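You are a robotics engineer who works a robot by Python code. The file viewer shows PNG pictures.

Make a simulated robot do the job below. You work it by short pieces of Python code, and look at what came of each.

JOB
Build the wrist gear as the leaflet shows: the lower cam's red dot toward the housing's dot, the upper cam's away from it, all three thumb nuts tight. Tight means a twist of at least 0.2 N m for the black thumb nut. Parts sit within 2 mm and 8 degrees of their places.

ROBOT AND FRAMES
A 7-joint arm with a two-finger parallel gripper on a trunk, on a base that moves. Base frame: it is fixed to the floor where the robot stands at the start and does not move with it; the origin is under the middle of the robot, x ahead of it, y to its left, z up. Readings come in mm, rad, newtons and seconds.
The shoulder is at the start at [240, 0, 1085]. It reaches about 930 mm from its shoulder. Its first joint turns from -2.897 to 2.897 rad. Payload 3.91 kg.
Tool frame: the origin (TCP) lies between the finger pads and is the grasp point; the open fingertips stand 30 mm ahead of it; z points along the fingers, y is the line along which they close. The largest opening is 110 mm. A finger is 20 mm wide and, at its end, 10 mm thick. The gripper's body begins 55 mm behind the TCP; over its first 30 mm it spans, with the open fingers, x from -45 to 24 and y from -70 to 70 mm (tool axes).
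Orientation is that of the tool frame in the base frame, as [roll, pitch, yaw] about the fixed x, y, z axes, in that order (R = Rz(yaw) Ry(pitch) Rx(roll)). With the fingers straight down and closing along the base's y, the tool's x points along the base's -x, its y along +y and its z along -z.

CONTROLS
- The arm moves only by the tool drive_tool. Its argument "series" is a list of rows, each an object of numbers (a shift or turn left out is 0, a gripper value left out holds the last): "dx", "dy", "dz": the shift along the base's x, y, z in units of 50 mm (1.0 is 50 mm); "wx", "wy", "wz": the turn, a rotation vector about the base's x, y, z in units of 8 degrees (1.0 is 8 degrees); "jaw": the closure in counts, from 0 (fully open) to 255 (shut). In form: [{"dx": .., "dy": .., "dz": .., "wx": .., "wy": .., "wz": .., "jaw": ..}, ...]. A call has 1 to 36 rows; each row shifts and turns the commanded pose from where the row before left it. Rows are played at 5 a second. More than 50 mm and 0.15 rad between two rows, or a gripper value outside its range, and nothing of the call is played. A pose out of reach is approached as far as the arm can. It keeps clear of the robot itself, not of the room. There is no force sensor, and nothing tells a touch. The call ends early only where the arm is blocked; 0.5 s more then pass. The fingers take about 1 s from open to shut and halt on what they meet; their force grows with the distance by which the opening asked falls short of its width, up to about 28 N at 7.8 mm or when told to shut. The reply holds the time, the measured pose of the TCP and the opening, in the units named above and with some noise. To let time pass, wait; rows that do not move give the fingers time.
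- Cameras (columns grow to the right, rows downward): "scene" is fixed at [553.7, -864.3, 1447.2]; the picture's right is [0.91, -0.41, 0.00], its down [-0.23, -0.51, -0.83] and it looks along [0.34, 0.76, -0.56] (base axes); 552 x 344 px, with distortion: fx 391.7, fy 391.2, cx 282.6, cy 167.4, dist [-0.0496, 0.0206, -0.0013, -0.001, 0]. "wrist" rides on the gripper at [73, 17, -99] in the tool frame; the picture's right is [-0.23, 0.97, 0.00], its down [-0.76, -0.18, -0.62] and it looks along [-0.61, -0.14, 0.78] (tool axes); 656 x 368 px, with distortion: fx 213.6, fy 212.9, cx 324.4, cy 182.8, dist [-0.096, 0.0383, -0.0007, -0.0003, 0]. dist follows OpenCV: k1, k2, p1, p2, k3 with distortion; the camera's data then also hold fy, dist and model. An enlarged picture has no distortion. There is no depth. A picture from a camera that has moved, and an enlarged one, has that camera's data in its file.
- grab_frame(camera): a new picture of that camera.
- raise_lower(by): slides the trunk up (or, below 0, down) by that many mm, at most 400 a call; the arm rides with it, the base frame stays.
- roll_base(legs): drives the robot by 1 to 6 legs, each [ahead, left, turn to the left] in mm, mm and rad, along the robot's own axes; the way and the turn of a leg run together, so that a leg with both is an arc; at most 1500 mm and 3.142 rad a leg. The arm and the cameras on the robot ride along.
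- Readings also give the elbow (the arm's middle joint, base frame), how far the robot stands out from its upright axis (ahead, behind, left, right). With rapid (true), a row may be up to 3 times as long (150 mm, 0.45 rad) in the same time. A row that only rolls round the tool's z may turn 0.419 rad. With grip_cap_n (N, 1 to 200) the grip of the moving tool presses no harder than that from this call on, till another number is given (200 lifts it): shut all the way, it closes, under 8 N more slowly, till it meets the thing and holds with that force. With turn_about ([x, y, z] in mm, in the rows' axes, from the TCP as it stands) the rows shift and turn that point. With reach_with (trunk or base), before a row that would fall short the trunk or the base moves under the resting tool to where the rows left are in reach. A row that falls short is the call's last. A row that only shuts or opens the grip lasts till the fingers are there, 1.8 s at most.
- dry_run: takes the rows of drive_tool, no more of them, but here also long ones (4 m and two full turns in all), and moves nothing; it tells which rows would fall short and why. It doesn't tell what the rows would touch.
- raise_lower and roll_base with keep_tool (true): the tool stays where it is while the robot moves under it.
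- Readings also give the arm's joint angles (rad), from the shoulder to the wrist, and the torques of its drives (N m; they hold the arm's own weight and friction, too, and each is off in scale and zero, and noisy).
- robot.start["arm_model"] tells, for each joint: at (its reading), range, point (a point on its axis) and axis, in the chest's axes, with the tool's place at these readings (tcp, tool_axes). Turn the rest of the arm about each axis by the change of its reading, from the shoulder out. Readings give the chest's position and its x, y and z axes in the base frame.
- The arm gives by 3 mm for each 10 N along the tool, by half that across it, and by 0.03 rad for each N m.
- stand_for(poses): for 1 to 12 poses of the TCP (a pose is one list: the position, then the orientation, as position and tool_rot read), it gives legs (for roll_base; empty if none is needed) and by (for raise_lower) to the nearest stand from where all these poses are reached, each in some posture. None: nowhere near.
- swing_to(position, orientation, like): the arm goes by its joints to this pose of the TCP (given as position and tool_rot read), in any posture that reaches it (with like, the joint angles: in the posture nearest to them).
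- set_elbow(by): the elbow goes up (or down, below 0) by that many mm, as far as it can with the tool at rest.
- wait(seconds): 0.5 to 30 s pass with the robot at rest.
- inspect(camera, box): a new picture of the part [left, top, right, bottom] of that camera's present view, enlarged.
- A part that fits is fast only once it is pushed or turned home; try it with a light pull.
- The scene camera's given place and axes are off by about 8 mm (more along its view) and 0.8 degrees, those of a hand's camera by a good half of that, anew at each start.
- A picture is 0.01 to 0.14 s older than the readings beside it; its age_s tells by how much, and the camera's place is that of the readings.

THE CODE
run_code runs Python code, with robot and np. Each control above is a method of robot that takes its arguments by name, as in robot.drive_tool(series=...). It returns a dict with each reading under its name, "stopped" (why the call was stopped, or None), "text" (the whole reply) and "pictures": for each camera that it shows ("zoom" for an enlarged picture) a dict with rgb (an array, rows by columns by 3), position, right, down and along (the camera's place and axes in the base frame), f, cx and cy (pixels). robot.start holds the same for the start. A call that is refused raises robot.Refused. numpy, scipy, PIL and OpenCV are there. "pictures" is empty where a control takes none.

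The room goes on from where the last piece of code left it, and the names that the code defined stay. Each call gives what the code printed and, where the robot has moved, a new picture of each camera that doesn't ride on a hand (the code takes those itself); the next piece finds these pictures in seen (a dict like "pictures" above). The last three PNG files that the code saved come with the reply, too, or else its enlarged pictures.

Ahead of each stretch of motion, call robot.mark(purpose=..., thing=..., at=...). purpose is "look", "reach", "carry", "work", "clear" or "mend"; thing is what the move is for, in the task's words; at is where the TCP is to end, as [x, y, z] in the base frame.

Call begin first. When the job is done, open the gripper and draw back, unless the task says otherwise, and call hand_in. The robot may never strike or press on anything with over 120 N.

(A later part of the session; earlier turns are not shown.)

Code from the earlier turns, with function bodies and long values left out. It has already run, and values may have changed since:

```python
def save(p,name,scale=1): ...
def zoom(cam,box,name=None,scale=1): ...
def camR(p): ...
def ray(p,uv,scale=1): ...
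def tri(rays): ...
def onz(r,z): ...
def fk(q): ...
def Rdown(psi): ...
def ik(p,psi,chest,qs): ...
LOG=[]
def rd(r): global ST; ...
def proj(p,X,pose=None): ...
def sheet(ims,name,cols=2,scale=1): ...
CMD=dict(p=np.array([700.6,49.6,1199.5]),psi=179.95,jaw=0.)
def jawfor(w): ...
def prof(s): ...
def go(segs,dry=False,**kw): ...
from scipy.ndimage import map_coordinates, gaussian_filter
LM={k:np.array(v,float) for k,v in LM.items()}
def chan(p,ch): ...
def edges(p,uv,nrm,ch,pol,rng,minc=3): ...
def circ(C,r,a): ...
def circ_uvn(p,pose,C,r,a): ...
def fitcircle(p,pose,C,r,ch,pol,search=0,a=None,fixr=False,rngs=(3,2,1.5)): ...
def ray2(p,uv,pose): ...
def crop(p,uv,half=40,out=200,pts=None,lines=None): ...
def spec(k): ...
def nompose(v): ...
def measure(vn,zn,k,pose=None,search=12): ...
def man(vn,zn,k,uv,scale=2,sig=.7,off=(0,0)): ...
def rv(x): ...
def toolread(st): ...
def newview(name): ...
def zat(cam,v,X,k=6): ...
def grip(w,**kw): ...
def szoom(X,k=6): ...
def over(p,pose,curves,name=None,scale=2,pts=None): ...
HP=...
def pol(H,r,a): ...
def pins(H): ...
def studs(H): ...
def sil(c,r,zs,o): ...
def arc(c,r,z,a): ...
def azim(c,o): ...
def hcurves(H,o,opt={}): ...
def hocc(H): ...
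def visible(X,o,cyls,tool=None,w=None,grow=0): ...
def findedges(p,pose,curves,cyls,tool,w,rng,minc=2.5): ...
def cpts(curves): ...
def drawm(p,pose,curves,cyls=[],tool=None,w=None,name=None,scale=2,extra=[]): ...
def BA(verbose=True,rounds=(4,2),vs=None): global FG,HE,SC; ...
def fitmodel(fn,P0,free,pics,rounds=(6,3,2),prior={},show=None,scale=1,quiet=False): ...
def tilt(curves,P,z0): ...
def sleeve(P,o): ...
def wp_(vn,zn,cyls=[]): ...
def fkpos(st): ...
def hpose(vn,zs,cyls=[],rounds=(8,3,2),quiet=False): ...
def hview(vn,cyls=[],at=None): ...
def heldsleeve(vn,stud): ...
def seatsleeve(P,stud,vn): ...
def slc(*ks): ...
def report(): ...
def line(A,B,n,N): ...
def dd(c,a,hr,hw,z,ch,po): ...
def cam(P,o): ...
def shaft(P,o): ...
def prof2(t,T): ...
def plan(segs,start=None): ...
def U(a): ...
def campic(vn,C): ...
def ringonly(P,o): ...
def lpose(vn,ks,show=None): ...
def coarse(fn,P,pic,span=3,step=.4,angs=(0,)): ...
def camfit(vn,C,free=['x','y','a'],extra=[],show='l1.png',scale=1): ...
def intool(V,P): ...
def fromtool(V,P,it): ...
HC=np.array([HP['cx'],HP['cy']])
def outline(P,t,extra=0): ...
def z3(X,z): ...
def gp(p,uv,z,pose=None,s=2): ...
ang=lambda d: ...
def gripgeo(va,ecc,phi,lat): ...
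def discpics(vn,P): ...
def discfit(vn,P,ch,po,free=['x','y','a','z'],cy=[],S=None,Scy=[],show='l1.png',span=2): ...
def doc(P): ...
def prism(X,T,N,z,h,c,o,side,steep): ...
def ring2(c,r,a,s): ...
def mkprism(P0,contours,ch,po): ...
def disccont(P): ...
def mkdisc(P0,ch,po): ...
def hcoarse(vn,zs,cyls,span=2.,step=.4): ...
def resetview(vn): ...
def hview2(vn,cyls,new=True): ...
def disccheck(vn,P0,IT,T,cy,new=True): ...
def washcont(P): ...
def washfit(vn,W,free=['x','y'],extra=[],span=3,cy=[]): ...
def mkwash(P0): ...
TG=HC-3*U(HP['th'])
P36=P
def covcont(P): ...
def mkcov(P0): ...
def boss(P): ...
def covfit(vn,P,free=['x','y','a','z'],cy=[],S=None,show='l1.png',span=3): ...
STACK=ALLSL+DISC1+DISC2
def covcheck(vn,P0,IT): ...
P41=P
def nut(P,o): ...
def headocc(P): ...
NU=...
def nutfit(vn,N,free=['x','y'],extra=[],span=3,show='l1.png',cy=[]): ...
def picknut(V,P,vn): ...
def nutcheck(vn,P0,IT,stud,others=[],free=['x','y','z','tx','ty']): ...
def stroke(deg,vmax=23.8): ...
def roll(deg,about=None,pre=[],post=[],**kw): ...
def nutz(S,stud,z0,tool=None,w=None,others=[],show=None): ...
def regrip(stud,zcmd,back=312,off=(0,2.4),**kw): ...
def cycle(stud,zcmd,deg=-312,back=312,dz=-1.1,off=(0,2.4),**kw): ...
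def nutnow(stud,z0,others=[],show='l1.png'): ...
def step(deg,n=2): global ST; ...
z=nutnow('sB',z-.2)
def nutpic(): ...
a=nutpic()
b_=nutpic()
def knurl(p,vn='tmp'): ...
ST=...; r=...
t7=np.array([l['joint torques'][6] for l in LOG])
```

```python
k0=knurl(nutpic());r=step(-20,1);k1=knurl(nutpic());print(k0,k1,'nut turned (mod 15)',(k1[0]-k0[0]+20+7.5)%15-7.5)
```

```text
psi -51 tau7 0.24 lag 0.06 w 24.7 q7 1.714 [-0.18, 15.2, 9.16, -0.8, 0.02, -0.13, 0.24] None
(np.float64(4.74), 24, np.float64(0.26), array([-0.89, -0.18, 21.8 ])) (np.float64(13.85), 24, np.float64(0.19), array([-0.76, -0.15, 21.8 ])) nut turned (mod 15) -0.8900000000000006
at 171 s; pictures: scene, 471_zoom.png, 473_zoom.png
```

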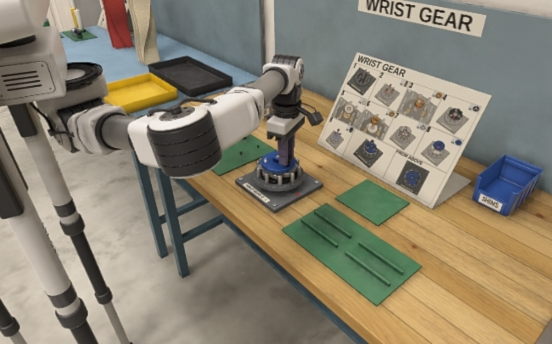

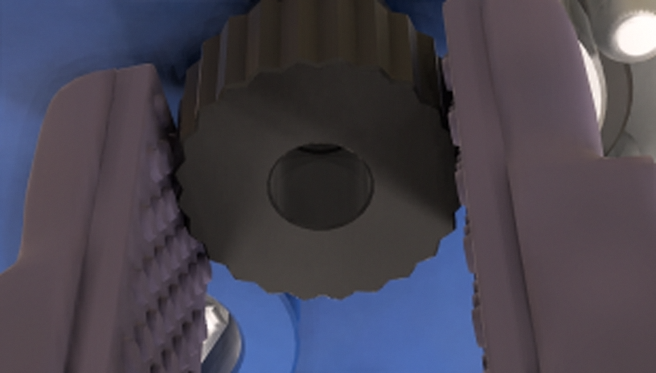

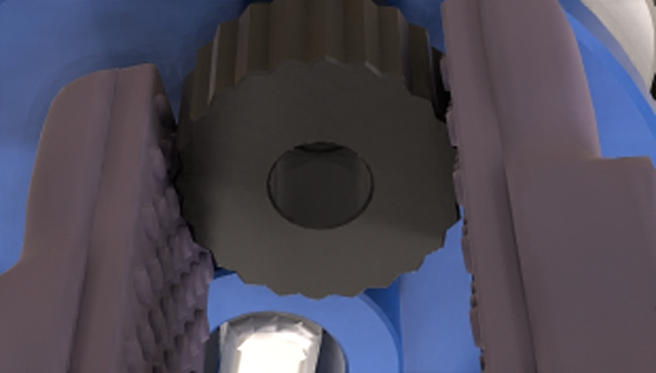

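```python
def tonut(k,psi,vn,name,prev,marks):
    robot.mark(purpose='clear',thing=prev,at=[CMD['p'][0],CMD['p'][1],968])
    grip(36)
    c=LM[k][:2];robot.mark(purpose='reach',thing=name,at=[c[0],c[1],870.5])
    segs=[dict(p=[None,None,966],T=0.7),dict(p=[c[0]+.3,c[1]-1.9,None],psi=psi,ov=0.2),dict(p=[None,None,884],T=1.3,ov=0.9)]
    go(segs,dry=True);go(segs)
    V=newview(vn);resetview(vn)
    try:lpose(vn,marks)
    except Exception as e:print('no landmarks')
    return V,nutfit(vn,dict(NU,x=c[0],y=c[1],z=823.9),['x','y'],span=4)
V,P=tonut('n2',78,'v48','second thumb nut','first thumb nut',['n3'])
S=szoom([*HC,905],6);print(nutz(S,'sB',898.5,show='l2.png'))
```

```text
t 171.7 pos [890.8, -118.3, 944.9] rot [-3.141, 0.002, -0.889] yaw -50.94 w 35.5 stop None
  q [1.192, 1.772, -1.518, 2.018, -1.367, 1.529, 1.714] tau [0.27, 14.51, 8.8, -0.88, -0.04, -0.01, 0.0] elbow [617.1, -362.2, 1160.5] chest [356.2, -45.7, 1082.9]
25 rows
every row is in reach
t 177.2 pos [878.0, 186.1, 885.5] rot [3.141, -0.003, 1.355] yaw 77.64 w 35.5 stop None
  q [0.436, 1.607, -1.585, 1.885, -1.543, 1.545, 0.091] tau [0.5, 15.58, 9.37, 0.83, -0.02, -0.05, -0.03] elbow [799.3, -165.4, 1099.8] chest [356.5, -46.4, 1085.7]
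  rows 25 cmd [878.   185.63 884.    78.   171.55] meas-cmd [0.   0.47 1.5 ]
no landmarks
x=878.13(0.02) y=186.38(0.02) [(135, 0.42)]
in tool [-0.21 -0.17 60.8 ]
898.5983058516606
at 177 s; pictures: scene, l1.png, l2.png
```

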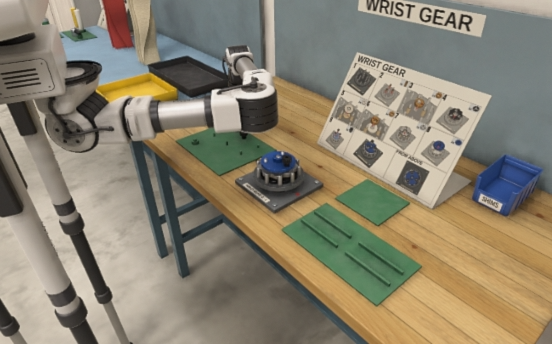

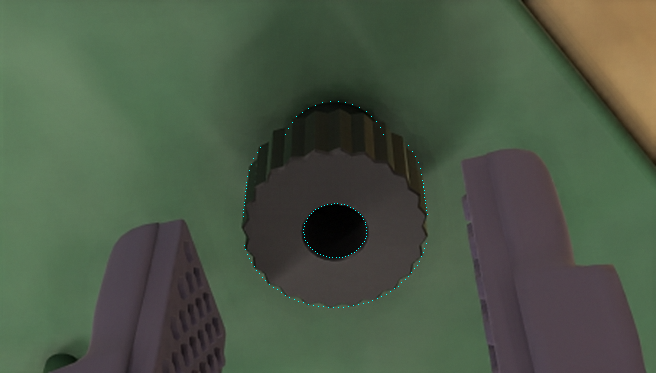

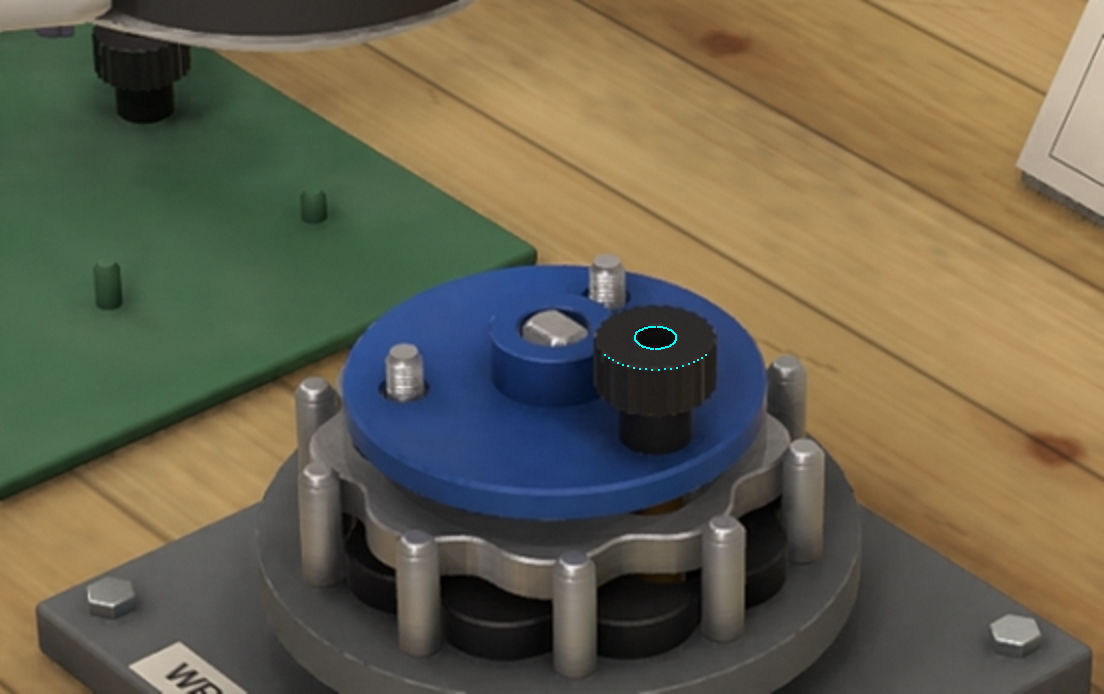

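```python
V,P49=picknut(V,P,'v49');IT=intool(V,P49)
def carrynut(stud,name,IT):
    c=LM[stud][:2]-IT[0][0]*U(205)-[0,2.2]
    robot.mark(purpose='carry',thing=name,at=[c[0],c[1],950])
    r=go([dict(p=[None,None,982],T=1.2),dict(p=[c[0],c[1],None],psi=205,ov=0.9),dict(p=[None,None,909.5+IT[0][2]],T=0.8,ov=0.4)]);print([l for l in r['text'].split('\n') if 'allow' in l])
carrynut('sA','second thumb nut',IT)
V,P=nutcheck('v50',P49,IT,'sA',['sB'])
```

```text
[ -0.27  -0.11 -14.5 ]
t 178.2 pos [877.9, 188.6, 871.5] rot [3.141, -0.003, 1.355] yaw 77.64 w 35.5 stop None
  q [0.435, 1.59, -1.609, 1.883, -1.567, 1.525, 0.093] tau [0.17, 15.75, 9.28, 0.7, -0.1, -0.13, 0.0] elbow [797.4, -163.8, 1087.9] chest [356.5, -46.4, 1085.7]
  rows 4 cmd [877.73 185.51 869.5   78.   171.55] meas-cmd [0.17 3.09 2.  ]
t 179.0 pos [877.9, 188.7, 871.5] rot [3.141, -0.003, 1.355] yaw 77.64 w 25.0 stop None
  q [0.435, 1.59, -1.609, 1.883, -1.567, 1.525, 0.093] tau [0.32, 15.76, 9.43, 0.51, -0.06, -0.02, -0.04] elbow [797.4, -163.8, 1087.9] chest [356.5, -46.4, 1085.7]
x=878.19(0.04) y=186.96(0.08) z=823.81(0.14) [(114, 0.46)]
in tool [-0.32  0.16 46.56]
t 183.9 pos [849.1, -81.5, 956.3] rot [3.14, -0.007, -2.706] yaw -155.04 w 25.0 stop None
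  q [1.166, 1.618, -1.37, 2.157, -1.415, 1.714, -2.573] tau [0.61, 13.72, 8.78, 0.04, -0.07, -0.07, -0.03] elbow [632.1, -363.9, 1106.0] chest [357.1, -45.2, 1081.7]
  rows 23 cmd [848.31 -82.13 956.06 205.   255.  ] meas-cmd [0.79 0.63 0.24]
["joints allow a turn about the tool's z of: [5.061, -0.349]"]
v50 tool [849.11 -80.73 956.78] -cmd [0.81 1.4  0.72] yaw -154.99 tilt [-5.11 -0.64] n 311 mad 0.19 sd [0.07 0.06 0.07 0.66 0.79 0.36]
pred {'x': 849.1, 'y': -80.48, 'z': 910.22}
x=848.98(0.05) y=-80.53(0.05) z=910.60(0.06) tx=0.38(2.02) ty=9.89(2.63) [(103, 0.81), (86, 0.72)]
in tool [-0.19  0.16 46.18]
to go [-0.39  0.74 -2.85]
at 184 s; pictures: scene, l2.png, l1.png
```

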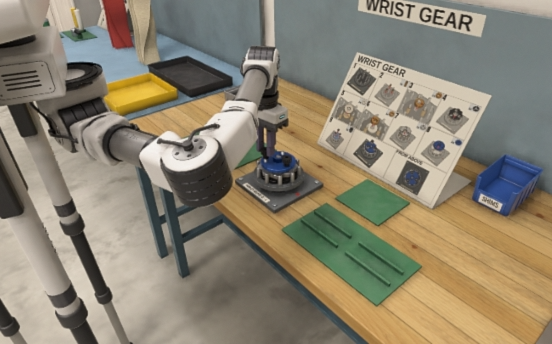

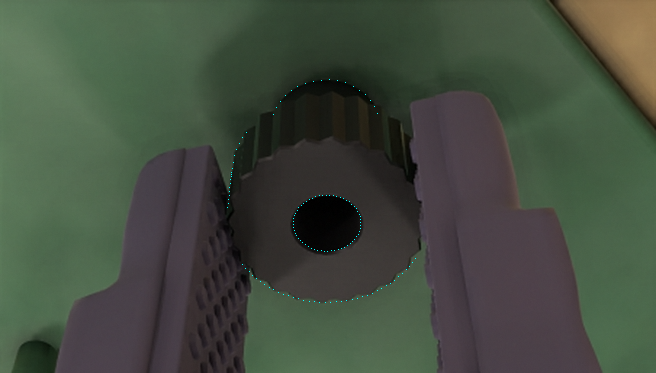

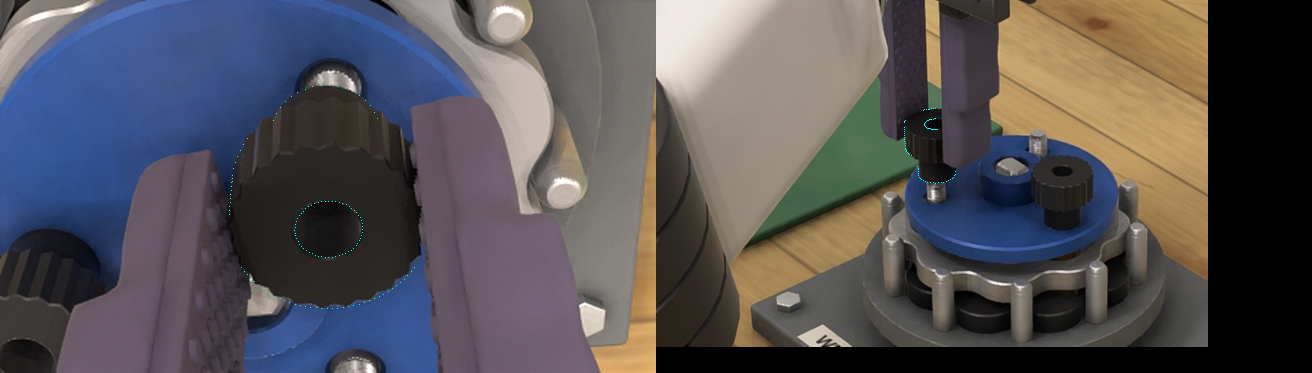

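```python
IT=intool(V,P);P50=P
go([dict(d=[-.4,.7,0],T=0.4),dict(d=[0,0,-(P['z']-903.55)-1.9],T=1.0,ov=0.3)])
V,P=nutcheck('v51',P50,IT,'sA',['sB'],free=['x','y','z'],)
for dg in(312,300,290):print(dg,robot.dry_run(series=[dict(wz=float(a/8)) for a in stroke(-dg)])['text'])
```

```text
t 185.3 pos [847.7, -80.2, 951.3] rot [3.14, -0.006, -2.706] yaw -155.04 w 25.0 stop None
  q [1.168, 1.609, -1.382, 2.162, -1.428, 1.707, -2.571] tau [0.35, 11.91, 5.41, 0.29, -0.17, -0.05, 0.02] elbow [628.0, -362.0, 1104.7] chest [356.7, -45.2, 1081.9]
  rows 6 cmd [847.91 -81.43 947.11 205.   255.  ] meas-cmd [-0.21  1.23  4.19]
v51 tool [848.38 -79.99 950.5 ] -cmd [0.47 1.44 3.39] yaw -154.99 tilt [-4.86  0.08] n 287 mad 0.15 sd [0.07 0.05 0.06 0.63 0.79 0.36]
pred {'x': 848.26, 'y': -79.76, 'z': 904.32}
x=848.68(0.04) y=-79.92(0.03) z=903.63(0.06) [(88, 1.01), (86, 0.3)]
in tool [-0.51 -0.17 46.87]
to go [-0.09  0.13  4.12]
312 every row is in reach
300 every row is in reach
290 every row is in reach
at 185 s; pictures: scene, l1.png
```

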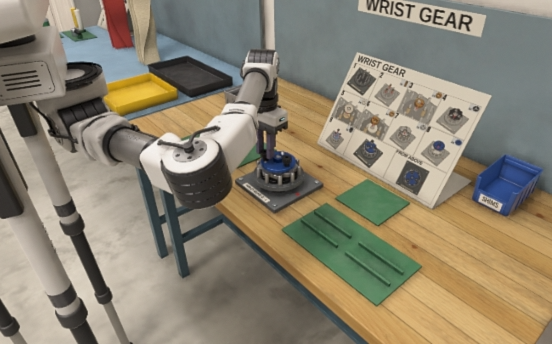

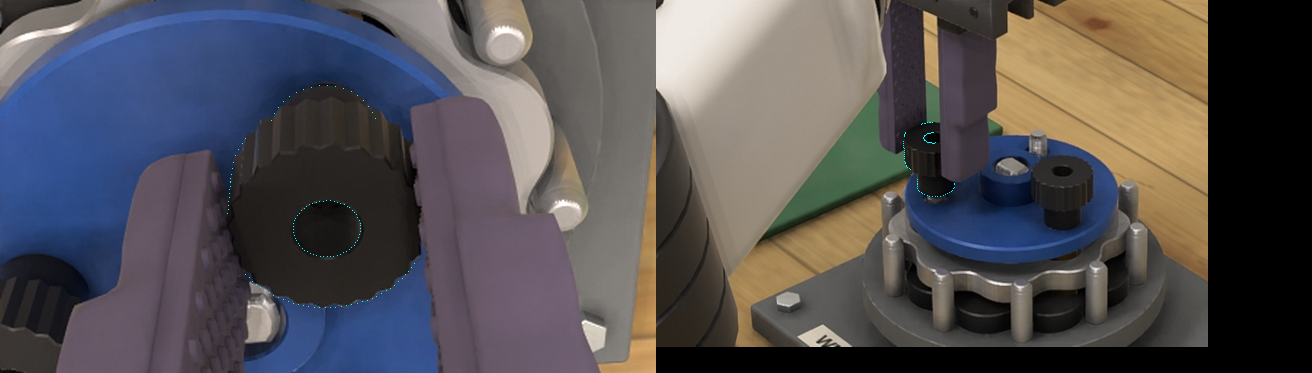

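```python
robot.mark(purpose='work',thing='second thumb nut',at=[848.6,-79.8,945])
r=roll(-308);z=nutnow('sA',902.6,['sB'])
V=hview2('v52',STACK+[(*HC,46.5,890,898.5),(*HC,14.3,898,911)]+[(*LM[k][:2],13.3,898,928) for k in['sA','sB']])
```

```text
t 188.7 pos [847.6, -80.5, 949.5] rot [3.139, -0.004, -1.797] yaw -102.96 w 25.0 stop None
  q [1.199, 1.951, -1.573, 2.166, -1.25, 1.365, 2.73] tau [0.34, 12.51, 6.4, -1.39, -0.11, -0.13, 0.04] elbow [611.0, -345.2, 1221.8] chest [356.4, -46.6, 1086.2]
  cmd [ 847.91  -81.43  947.11 -103.    255.  ] meas-cmd [-0.31  0.93  2.39] yaw lag 0.04 [': [0.349, -5.76]']
nut z 902.77
v52 tool [848.7  -80.12 949.7 ] -cmd [0.8  1.31 2.59] yaw -102.53 tilt [-3.1  -3.18] n 263 mad 0.17 sd [0.05 0.06 0.08 0.69 0.62 0.37]
at 189 s; pictures: scene, l1.png
```

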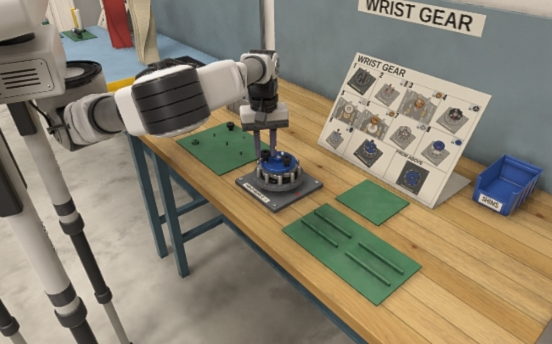

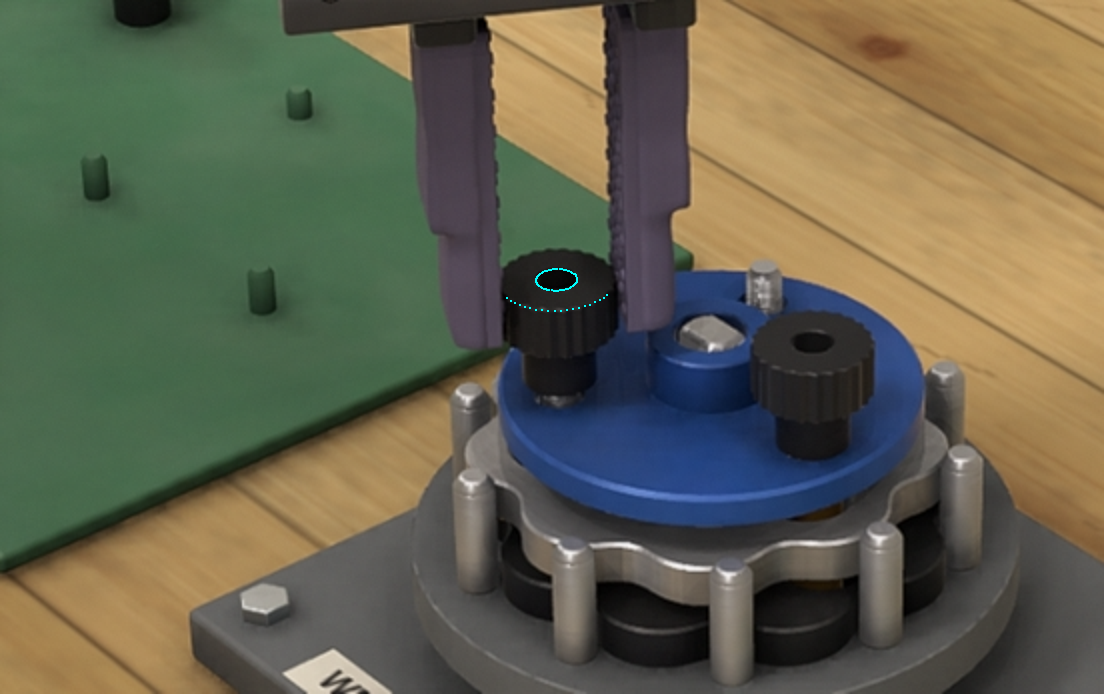

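```python
for i in range(3):
    r=cycle('sA',z+44.7,deg=-308,back=308,off=(.6,1.3));z2=nutnow('sA',z-1.07,['sB'],show='l1.png' if i==2 else None);adv=z-z2;z=z2
    if r['stopped'] or abs(r['joint torques'][6])>.15 or not .7<adv<1.4:print('halt',adv);break
```

```text
t 197.2 pos [848.4, -80.0, 947.7] rot [3.14, -0.003, -1.802] yaw -103.25 w 24.8 stop None
  q [1.199, 1.95, -1.573, 2.169, -1.255, 1.361, 2.737] tau [-0.09, 13.19, 7.71, -1.9, 0.04, 0.0, 0.02] elbow [610.6, -342.1, 1219.4] chest [357.1, -45.9, 1085.3]
  rows 34 cmd [848.   -81.09 946.37] -103.0 meas-cmd [0.4  1.09 1.33] yaw lag -0.25
nut z 901.68
t 205.6 pos [848.5, -79.5, 946.1] rot [3.14, -0.001, -1.797] yaw -102.96 w 24.8 stop None
  q [1.199, 1.943, -1.574, 2.169, -1.258, 1.361, 2.733] tau [0.22, 13.85, 8.74, -2.27, -0.07, -0.04, -0.01] elbow [613.4, -346.0, 1215.3] chest [357.3, -45.9, 1085.3]
  rows 34 cmd [848.   -81.09 945.28] -103.0 meas-cmd [0.5  1.59 0.82] yaw lag 0.04
nut z 900.58
t 214.2 pos [848.4, -80.3, 945.6] rot [-3.141, -0.003, -1.799] yaw -103.08 w 24.8 stop None
  q [1.197, 1.937, -1.58, 2.173, -1.272, 1.361, 2.742] tau [0.28, 13.29, 8.09, -1.6, -0.03, -0.15, 0.0] elbow [612.3, -347.4, 1216.6] chest [357.0, -46.4, 1086.9]
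  rows 34 cmd [848.   -81.09 944.18] -103.0 meas-cmd [0.4  0.79 1.42] yaw lag -0.08
nut z 899.55
at 214 s; pictures: scene, l1.png
```

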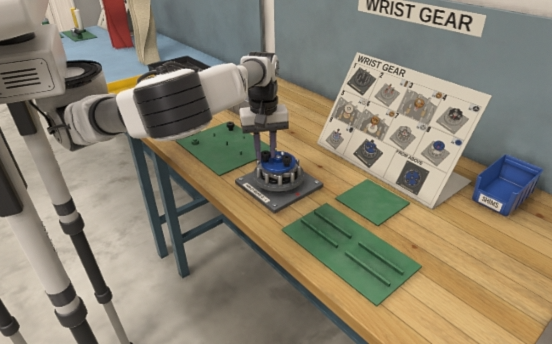

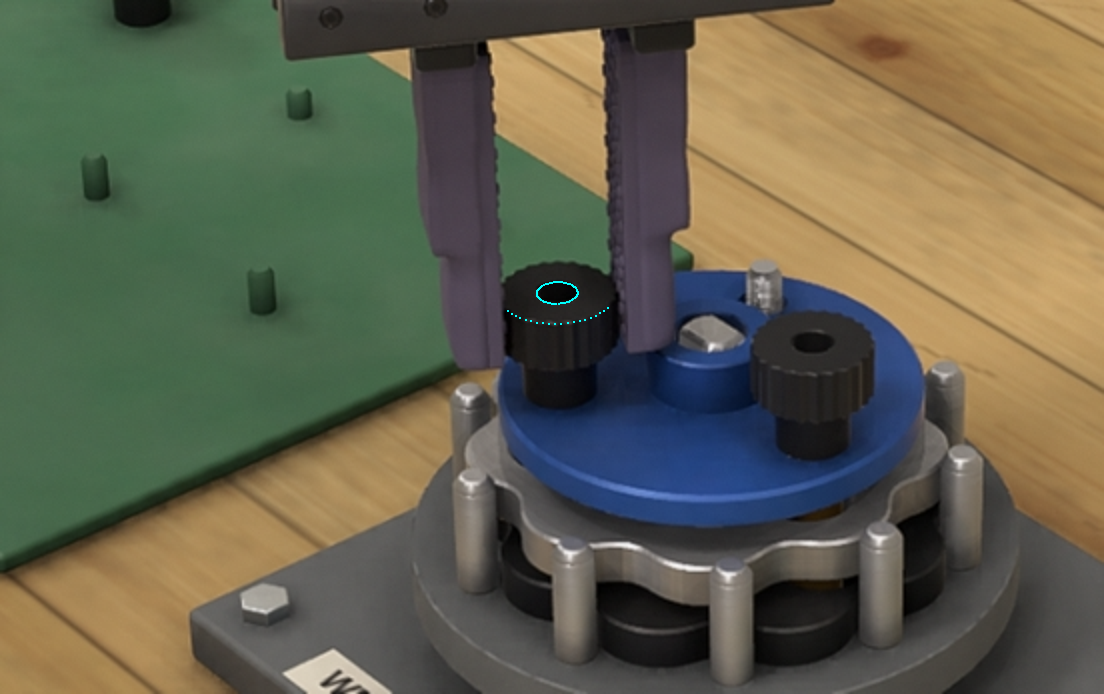

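```python
r=cycle('sA',944.4,deg=-272,back=316,dz=-.9,off=(.6,1.3))
def finish(limit=-100):
    r=ST;k0=knurl(nutpic())
    while CMD['psi']>limit+10:
        r=step(-19,2);k1=knurl(nutpic());slip=(k0[0]-k1[0])%15;print('   slip mod 15: %.1f (4 = nut stands, 0 = turns along)'%slip,k1[1:]);k0=k1
        if r['stopped'] or (r['joint torques'][6]>=.2 and 2.3<slip<5.7):break
finish()
```

```text
t 222.6 pos [848.6, -80.6, 945.4] rot [-3.14, 0.001, -1.028] yaw -58.9 w 24.9 stop None
  q [1.201, 1.925, -1.566, 2.169, -1.272, 1.377, 1.969] tau [0.31, 13.1, 7.88, -1.31, 0.17, -0.11, 0.19] elbow [611.0, -347.4, 1210.9] chest [356.6, -45.3, 1083.7]
  rows 34 cmd [848.   -81.09 943.5 ] -59.0 meas-cmd [0.6  0.49 1.9 ] yaw lag 0.10
psi -78 tau7 0.37 lag 0.25 w 24.9 q7 2.311 [1.14, 13.33, 8.01, -1.82, -0.07, -0.03, 0.37] None
   slip mod 15: 4.7 (4 = nut stands, 0 = turns along) (24, np.float64(0.23), array([-0.06, -0.27, 21.8 ]))
at 223 s; pictures: scene, 524_zoom.png, 526_zoom.png
```

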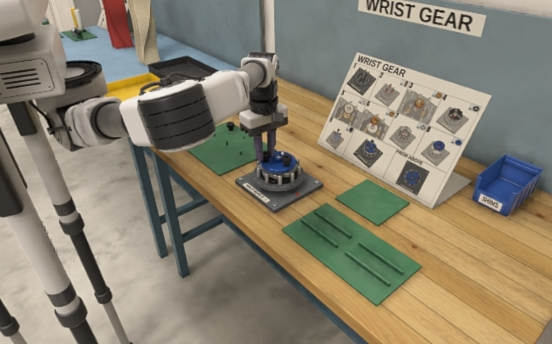

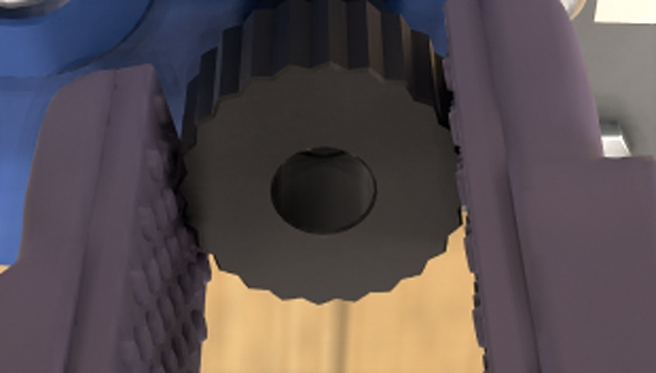

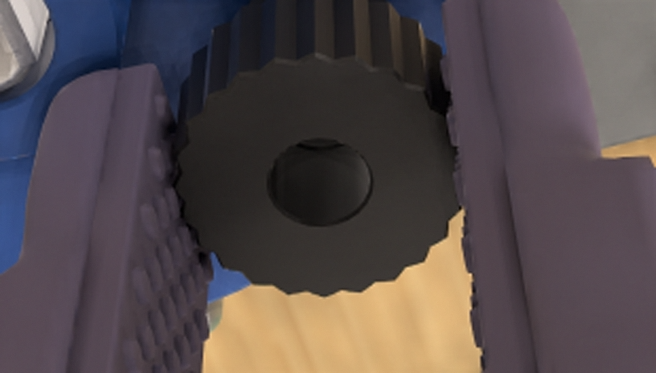

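```python
V,P=tonut('n3',66,'v53','third thumb nut','second thumb nut',[])
S=szoom([*HC,905],6);print(nutz(S,'sA',898.5,others=['sB'],show='l2.png'),nutz(S,'sB',898.5))
```

```text
t 224.1 pos [848.4, -80.0, 945.6] rot [3.14, -0.002, -1.366] yaw -78.27 w 35.5 stop None
  q [1.197, 1.892, -1.553, 2.171, -1.293, 1.407, 2.318] tau [0.29, 13.47, 7.96, -1.4, -0.01, -0.04, 0.0] elbow [613.8, -349.0, 1201.3] chest [357.1, -46.7, 1086.6]
27 rows
every row is in reach
t 229.8 pos [857.6, 257.8, 884.2] rot [-3.14, 0.003, 1.144] yaw 65.55 w 35.5 stop None
  q [0.244, 1.66, -1.623, 1.796, -1.494, 1.503, 0.4] tau [0.57, 16.39, 9.52, 0.49, -0.12, -0.08, 0.01] elbow [810.0, -100.4, 1112.6] chest [357.0, -45.0, 1082.8]
  rows 27 cmd [856.89 257.44 884.    66.   171.55] meas-cmd [0.71 0.36 0.2 ]
no landmarks
x=857.28(0.02) y=258.88(0.02) [(142, 0.72)]
in tool [ 0.79 -0.3  60.37]
898.6739557212529 898.6166775533858
at 230 s; pictures: scene, l1.png, l2.png
```

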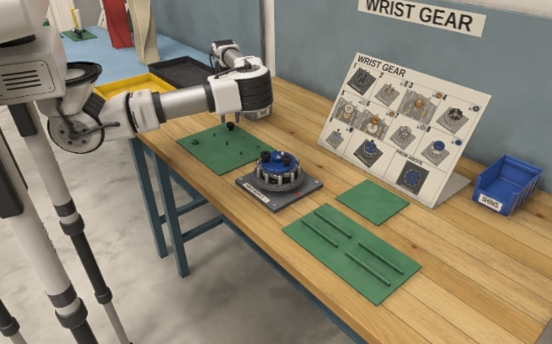

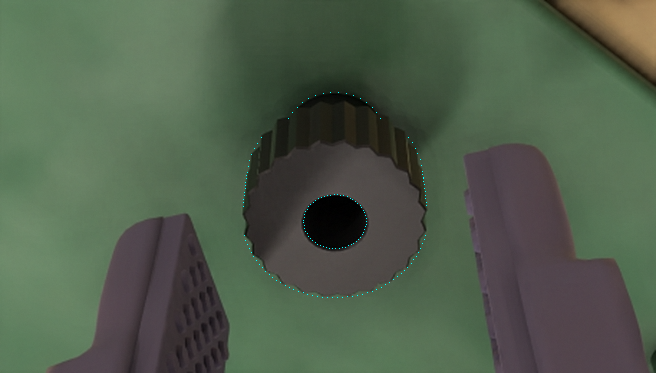

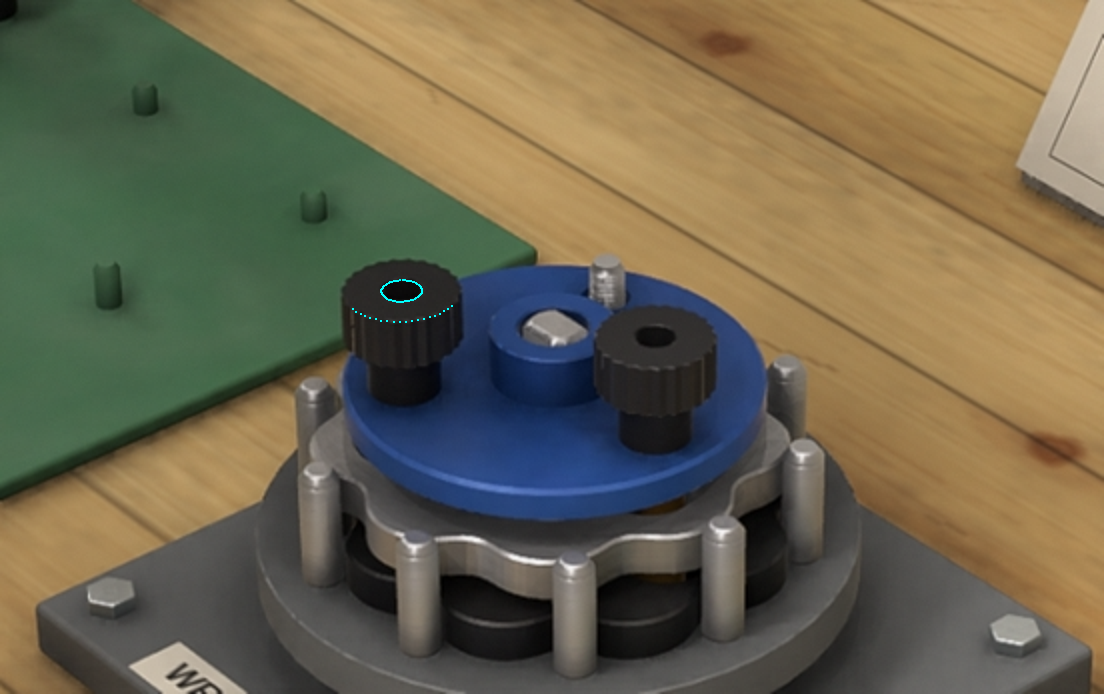

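```python
P=nutfit('v53',P,['x','y','z'],span=0,show=None)
V,P54=picknut(V,P,'v54');IT=intool(V,P54)
carrynut('sC','third thumb nut',IT)
V,P=nutcheck('v55',P54,IT,'sC',['sA','sB'])
```

```text
x=856.82(0.06) y=258.35(0.07) z=822.59(0.15) [(91, 0.6)]
in tool [ 0.12 -0.5  61.67]
[ -0.52   0.32 -15.37]
t 231.1 pos [856.5, 258.1, 868.6] rot [3.142, 0.003, 1.144] yaw 65.55 w 35.5 stop None
  q [0.244, 1.641, -1.649, 1.798, -1.518, 1.482, 0.403] tau [-0.18, 16.1, 9.27, 0.12, -0.14, -0.08, -0.04] elbow [813.8, -98.2, 1103.4] chest [356.9, -45.1, 1082.8]
  rows 4 cmd [856.37 257.75 868.63  66.   171.55] meas-cmd [ 0.13  0.35 -0.03]
t 231.8 pos [856.5, 258.3, 868.5] rot [3.142, 0.003, 1.144] yaw 65.55 w 24.6 stop None
  q [0.244, 1.641, -1.649, 1.798, -1.518, 1.482, 0.403] tau [0.25, 16.42, 9.38, 0.27, -0.06, -0.02, -0.01] elbow [813.8, -98.2, 1103.4] chest [356.9, -45.1, 1082.8]
x=856.97(0.06) y=258.89(0.08) z=824.11(0.15) [(100, 0.64)]
in tool [ 0.58  0.13 44.67]
t 237.2 pos [903.9, -64.5, 954.1] rot [3.135, -0.002, -2.706] yaw -155.04 w 24.5 stop None
  q [1.031, 1.613, -1.398, 1.977, -1.457, 1.71, -2.618] tau [-0.21, 14.89, 9.14, 0.34, -0.06, -0.06, 0.02] elbow [670.3, -336.2, 1107.2] chest [356.9, -45.1, 1083.3]
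  rows 25 cmd [903.88 -65.65 954.17 205.   255.  ] meas-cmd [ 0.02  1.15 -0.07]
["joints allow a turn about the tool's z of: [5.76, -0.349]"]
code20:8: RuntimeWarning: invalid value encountered in arccos
  d=o[:2]-c[:2];D=np.linalg.norm(d);a0=np.arctan2(d[1],d[0]);da=np.arccos(r/D);P=[];N=[]
v55 tool [904.37 -65.48 954.94] -cmd [0.5  0.16 0.77] yaw -154.89 tilt [-4.41  7.71] n 192 mad 0.31 sd [0.08 0.08 0.1  0.78 0.87 0.4 ]
pred {'x': 903.59, 'y': -65.26, 'z': 910.27}
x=903.90(0.05) y=-65.28(0.05) z=909.68(0.06) tx=13.58(1.94) ty=-0.88(2.28) [(102, 0.59), (86, 0.54)]
in tool [ 0.31 -0.02 45.27]
to go [-0.55  1.59 -1.93]
at 237 s; pictures: scene, l2.png, l1.png
```

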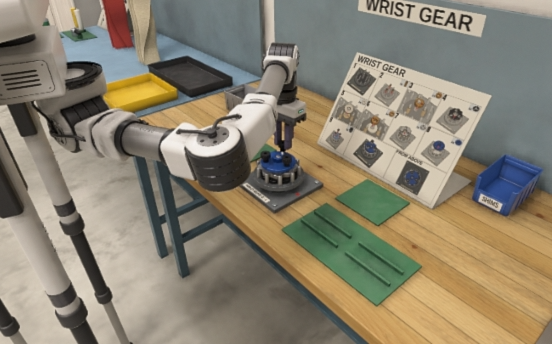

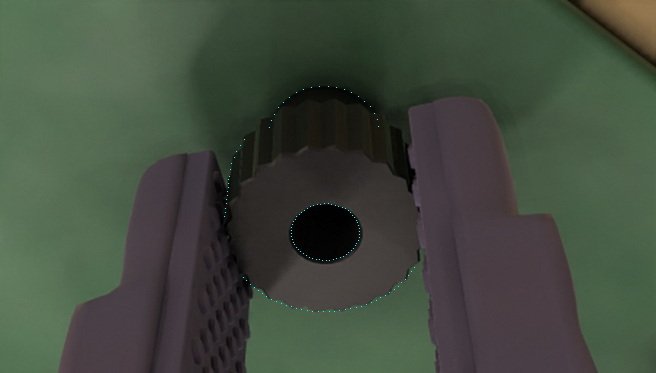

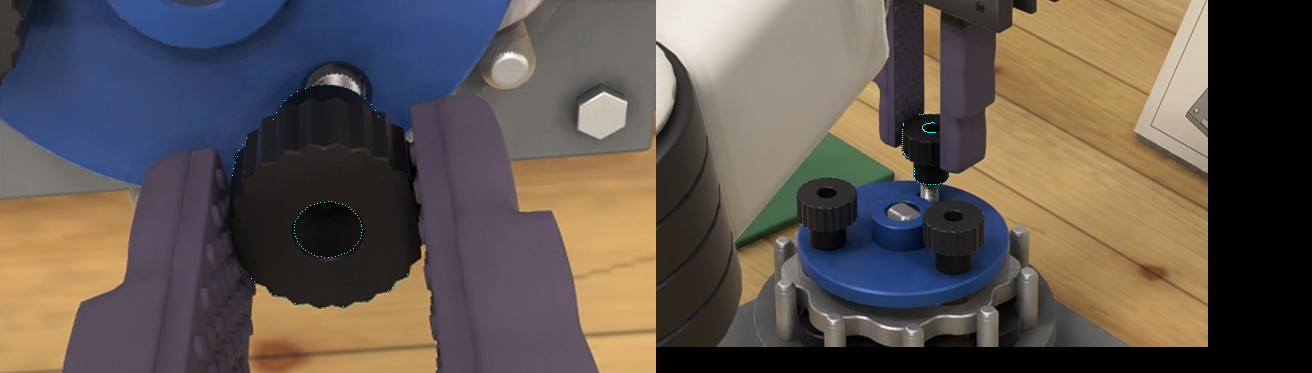

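```python
import warnings;warnings.filterwarnings('ignore')
IT=intool(V,P);P55=P
go([dict(d=[-.55,1.55,0],T=0.4),dict(d=[0,0,-(P['z']-903.55)-1.7],T=1.0,ov=0.1)])
V,P=nutcheck('v56',P55,IT,'sC',['sA','sB'],free=['x','y','z'])
if abs(P['z']-903.6)<.9:
    robot.mark(purpose='work',thing='third thumb nut',at=[903.3,-63.7,945])
    r=roll(-312);z=nutnow('sC',902.6,['sA','sB'],show='l2.png')
    V=hview2('v57',STACK+[(*HC,46.5,890,898.5),(*HC,14.3,898,911)]+[(*LM[k][:2],13.3,898,928) for k in['sA','sB','sC']])
```

```text
t 238.7 pos [902.9, -63.0, 949.1] rot [3.137, 0.0, -2.706] yaw -155.04 w 24.5 stop None
  q [1.03, 1.607, -1.408, 1.983, -1.468, 1.703, -2.615] tau [0.43, 13.17, 6.97, 0.21, -0.05, -0.25, -0.1] elbow [671.5, -336.9, 1102.9] chest [355.6, -45.3, 1084.0]
  rows 7 cmd [903.33 -64.1  946.34 205.   255.  ] meas-cmd [-0.43  1.1   2.76]
v56 tool [903.84 -63.64 948.39] -cmd [0.52 0.46 2.04] yaw -155.10 tilt [-1.08  3.23] n 184 mad 0.13 sd [0.06 0.06 0.09 0.68 0.71 0.34]
pred {'x': 903.52, 'y': -63.64, 'z': 903.12}
x=903.12(0.04) y=-63.69(0.02) z=903.64(0.05) [(108, 0.72), (87, 0.34)]
in tool [ 0.69  0.11 44.75]
to go [ 0.23 -0.    4.12]
t 242.1 pos [903.5, -63.8, 948.4] rot [3.141, 0.001, -1.87] yaw -107.14 w 24.5 stop None
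  q [1.051, 1.911, -1.607, 1.986, -1.269, 1.403, 2.772] tau [0.03, 13.97, 7.39, -1.21, 0.2, -0.02, 0.0] elbow [656.8, -324.7, 1204.1] chest [355.7, -45.3, 1084.1]
  cmd [ 903.33  -64.1   946.34 -107.    255.  ] meas-cmd [0.17 0.3  2.06] yaw lag -0.14 [': [0.349, -5.76]']
nut z 902.67
v57 tool [903.72 -63.07 947.67] -cmd [0.39 1.03 1.32] yaw -106.61 tilt [ 0.24 -0.5 ] n 161 mad 0.41 sd [0.1  0.06 0.09 0.78 0.97 0.51]
at 242 s; pictures: scene, l1.png, l2.png
```

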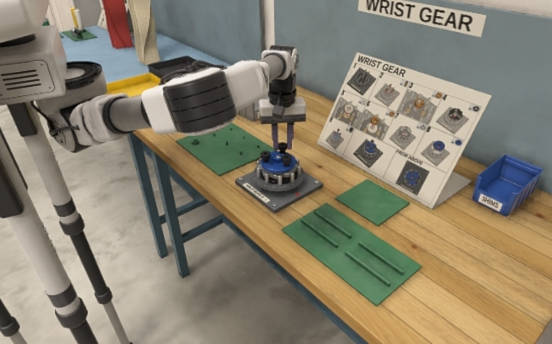

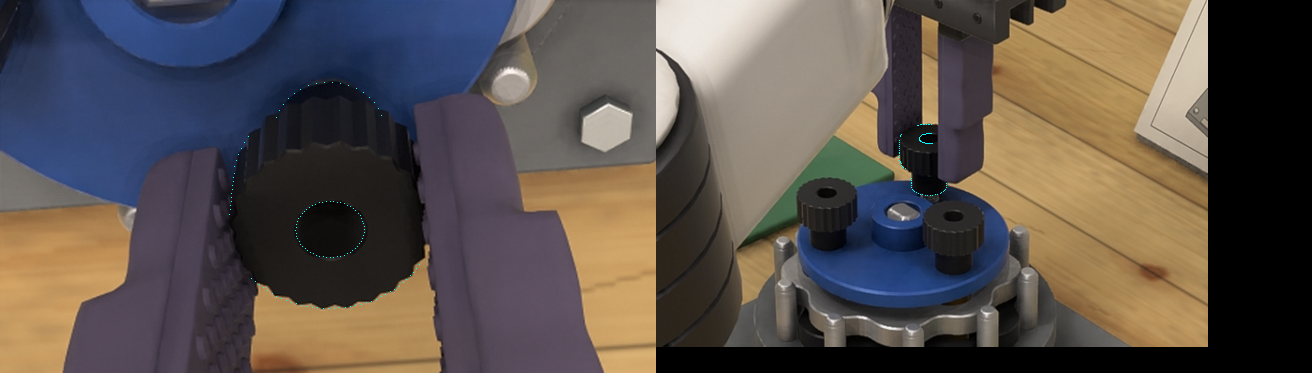

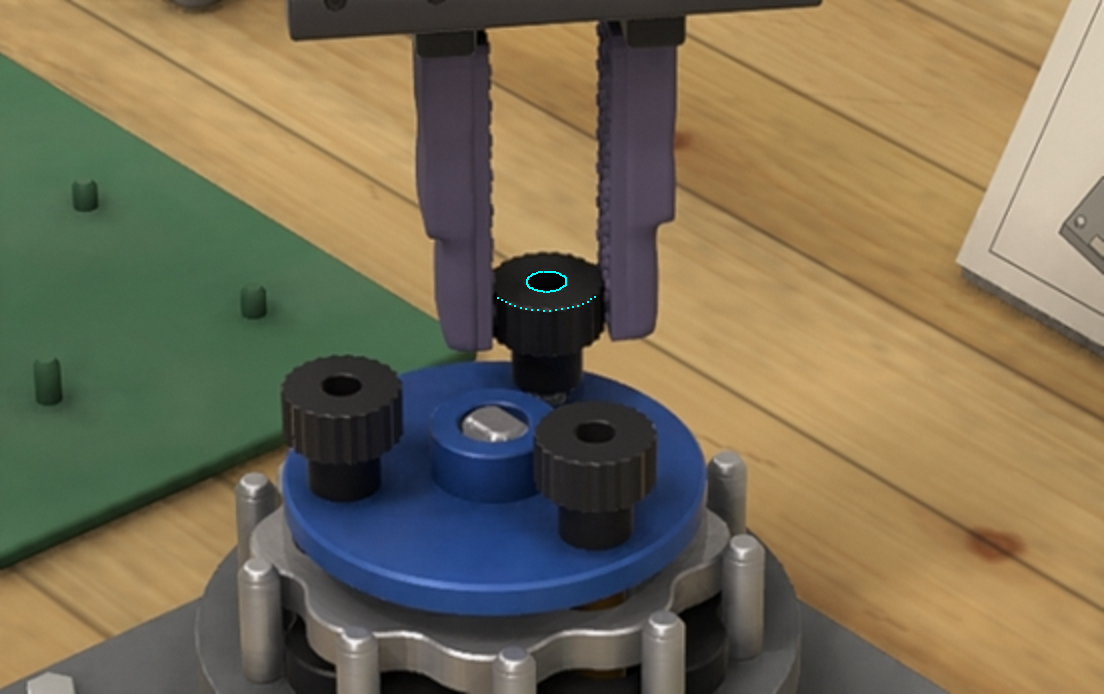

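```python
for i in range(3):
    r=cycle('sC',z+45.4,deg=-312,back=312,off=(.4,.8));z2=nutnow('sC',z-1.08,['sA','sB'],show=None);adv=z-z2;z=z2
    if r['stopped'] or abs(r['joint torques'][6])>.15 or not .7<adv<1.4:print('halt',adv);break
```

```text
t 250.5 pos [903.2, -64.3, 948.4] rot [3.141, 0.001, -1.874] yaw -107.37 w 24.9 stop None
  q [1.051, 1.897, -1.604, 1.99, -1.283, 1.41, 2.78] tau [0.08, 14.66, 8.43, -1.58, 0.1, -0.12, 0.01] elbow [656.0, -323.0, 1199.8] chest [356.5, -45.8, 1086.6]
  rows 34 cmd [902.95 -64.49 946.97] -107.0 meas-cmd [0.25 0.19 1.43] yaw lag -0.37
nut z 901.65
t 259.0 pos [904.1, -64.7, 946.5] rot [-3.14, 0.002, -1.867] yaw -106.97 w 24.6 stop None
  q [1.052, 1.881, -1.593, 1.991, -1.295, 1.424, 2.78] tau [0.66, 14.32, 9.08, -1.45, -0.24, -0.16, 0.0] elbow [657.0, -327.4, 1195.2] chest [356.0, -45.6, 1083.9]
  rows 34 cmd [902.95 -64.49 945.95] -107.0 meas-cmd [ 1.15 -0.21  0.55] yaw lag 0.03
nut z 900.55
t 267.4 pos [903.1, -64.5, 943.8] rot [-3.141, 0.001, -1.87] yaw -107.14 w 24.7 stop None
  q [1.052, 1.876, -1.593, 1.991, -1.3, 1.428, 2.787] tau [0.08, 14.57, 8.57, -0.76, 0.28, 0.08, 0.02] elbow [658.8, -326.9, 1190.9] chest [355.9, -45.5, 1084.1]
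  rows 34 cmd [902.95 -64.49 944.85] -107.0 meas-cmd [ 0.15 -0.01 -1.05] yaw lag -0.14
nut z 899.39
at 267 s; pictures: scene, 566_zoom.png, 568_zoom.png, 570_zoom.png
```

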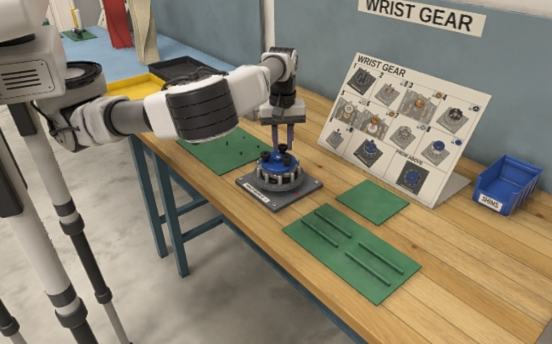

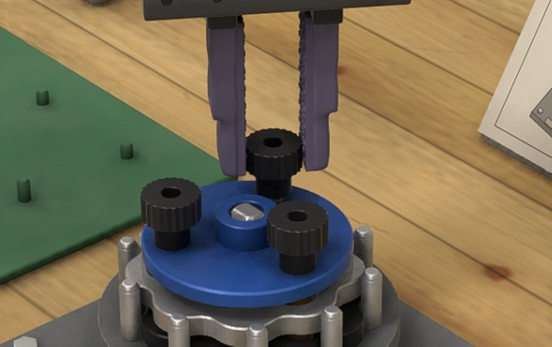

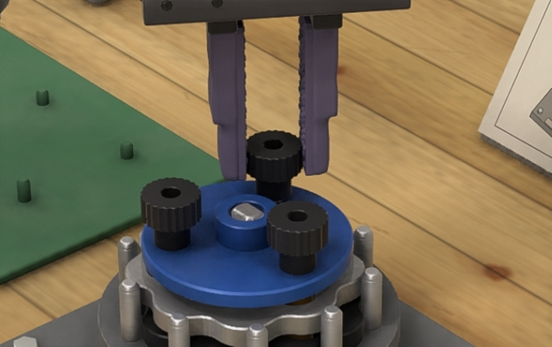

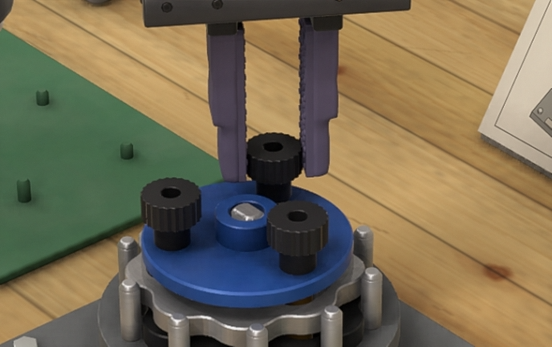

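```python
r=cycle('sC',945.4,deg=-238,back=305,dz=-.8,off=(.4,.5))
finish()
```

```text
t 275.0 pos [902.7, -63.3, 944.2] rot [3.141, -0.002, -0.697] yaw -39.94 w 24.6 stop None
  q [1.049, 1.773, -1.527, 1.99, -1.368, 1.529, 1.637] tau [0.05, 14.78, 8.69, -1.26, 0.1, -0.26, 0.22] elbow [664.1, -332.3, 1160.7] chest [355.8, -45.5, 1084.4]
  rows 31 cmd [902.95 -64.19 944.6 ] -40.0 meas-cmd [-0.25  0.89 -0.4 ] yaw lag 0.06
psi -59 tau7 0.15 lag -0.01 w 24.5 q7 1.965 [0.16, 14.72, 8.9, -1.18, 0.16, -0.09, 0.15] None
   slip mod 15: 4.0 (4 = nut stands, 0 = turns along) (24, np.float64(0.25), array([-0.57, -0.01, 21.8 ]))
psi -78 tau7 0.12 lag 0.25 w 24.9 q7 2.288 [0.34, 14.74, 8.37, -1.36, 0.15, 0.06, 0.12] None
   slip mod 15: 3.0 (4 = nut stands, 0 = turns along) (24, np.float64(0.3), array([ 0.21, -0.3 , 21.8 ]))
psi -97 tau7 0.30 lag 0.57 w 24.8 q7 2.608 [1.15, 14.89, 8.27, -1.68, 0.05, 0.12, 0.3] None
   slip mod 15: 2.8 (4 = nut stands, 0 = turns along) (24, np.float64(0.24), array([ 0.12, -0.13, 21.8 ]))
at 277 s; pictures: scene, 575_zoom.png, 577_zoom.png, 579_zoom.png
```

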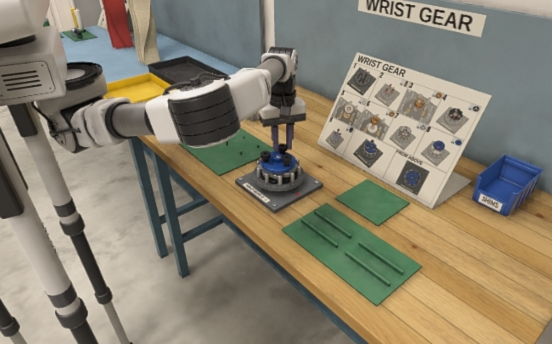

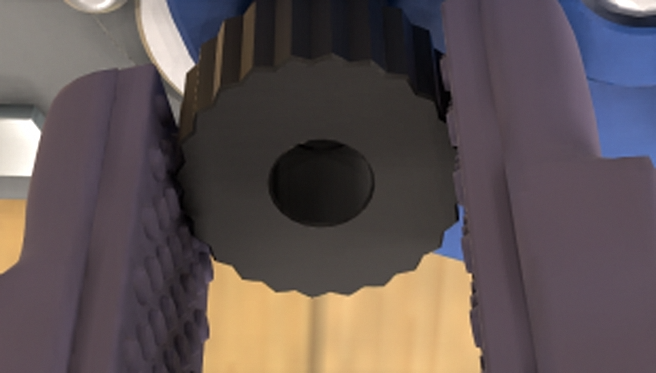

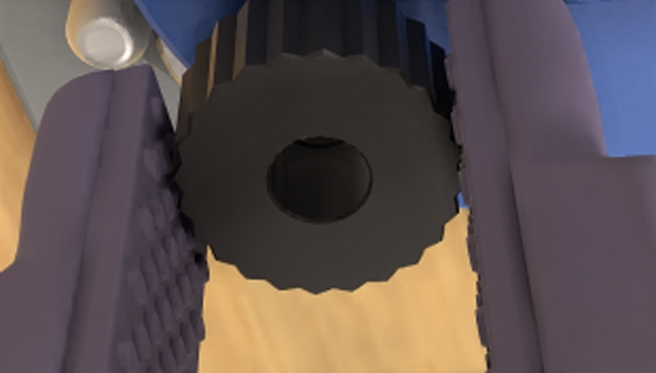

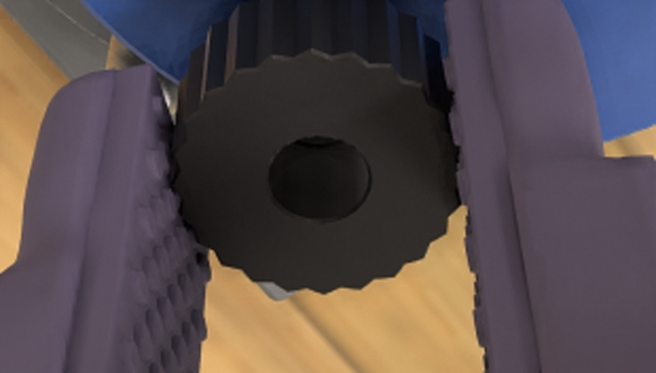

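```python
robot.mark(purpose='clear',thing='third thumb nut',at=[850,-50,1070])
grip(38)
go([dict(p=[None,None,1070],T=1.4),dict(p=[850,-50,None],w=110,T=1.3,ov=0.9)])
S=szoom([*HC,885],5.5);save(S,'l1.png',2)
S2=szoom([*HC,905],6)
print('nut heights',[round(nutz(S2,k,898.5,others=[o for o in('sA','sB','sC') if o!=k]),2) for k in('sA','sB','sC')])
NUTS=[(*LM[k][:2],13.3,910,923.5) for k in('sA','sB','sC')]+[(*LM[k][:2],8.3,898,911) for k in('sA','sB','sC')]
V=newview('vEnd');resetview('vEnd');V['z']['a']=zat('wrist',V,[*HC,890],3.2);save(V['z']['a'],'l2.png',2)
COV=[(*HC,46.3,890,898.5),(*HC,14.3,898,911)]
hcoarse('vEnd','a',STACK+NUTS+COV);hpose('vEnd','a',STACK+NUTS+COV,rounds=(3,2))
k1=dict(P41,x=HC[0],y=HC[1],z=891,a=-73.6,tx=0,ty=0)
fitmodel(mkcov(k1),k1,['x','y','z','tx','ty'],[(S,SC,NUTS+boss(k1),None,None),wp_('vEnd','a',NUTS+boss(k1))],rounds=(3,2))
g1=dict(P36,x=TG[0],y=TG[1],z=873.8,a=-73.6,tx=0,ty=0)
fitmodel(mkdisc(g1,'L',0),g1,['x','y','z','a'],[(S,SC,NUTS+COV+hocc(HP)[:10],None,None),wp_('vEnd','a',NUTS+COV+hocc(HP)[:10])],rounds=(3,2))
print('places',HC,TG,HP['th'])
```

```text
t 278.0 pos [902.1, -64.7, 945.8] rot [-3.139, -0.002, -1.696] yaw -97.17 w 37.9 stop None
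  q [1.052, 1.857, -1.576, 1.991, -1.312, 1.452, 2.616] tau [0.09, 14.83, 8.66, -1.31, -0.03, 0.0, 0.02] elbow [658.7, -328.6, 1181.1] chest [355.7, -46.0, 1082.1]
t 280.2 pos [850.2, -49.2, 1071.3] rot [-3.136, 0.0, -1.695] yaw -97.12 w 110.3 stop None
  q [1.15, 2.007, -1.286, 2.042, -1.061, 1.604, 2.655] tau [0.43, 11.94, 7.86, -2.91, 0.01, 0.02, -0.01] elbow [618.7, -327.3, 1244.6] chest [356.8, -46.2, 1085.4]
  rows 9 cmd [ 850.  -50. 1070.  -97.    0.] meas-cmd [0.2 0.8 1.3]
nut heights [np.float64(898.63), np.float64(898.59), np.float64(898.63)]
vEnd tool [ 851.79  -48.81 1070.93] -cmd [1.79 1.19 0.93] yaw -97.07 tilt [ 3.29 -0.35] n 155 mad 0.26 sd [0.25 0.22 0.18 1.06 1.21 0.68]
x=880.68(0.03) y=-87.21(0.03) z=890.58(0.04) tx=-4.98(1.46) ty=-3.57(1.20) [(220, 0.35), (225, 0.38)]
x=880.50(0.04) y=-84.46(0.05) z=873.30(0.06) a=-73.64(0.09) [(96, 0.22), (112, 0.28)]
places [880.62 -87.55] [879.78 -84.67] -73.61978626173173
at 280 s; pictures: scene, l1.png, l2.png
```

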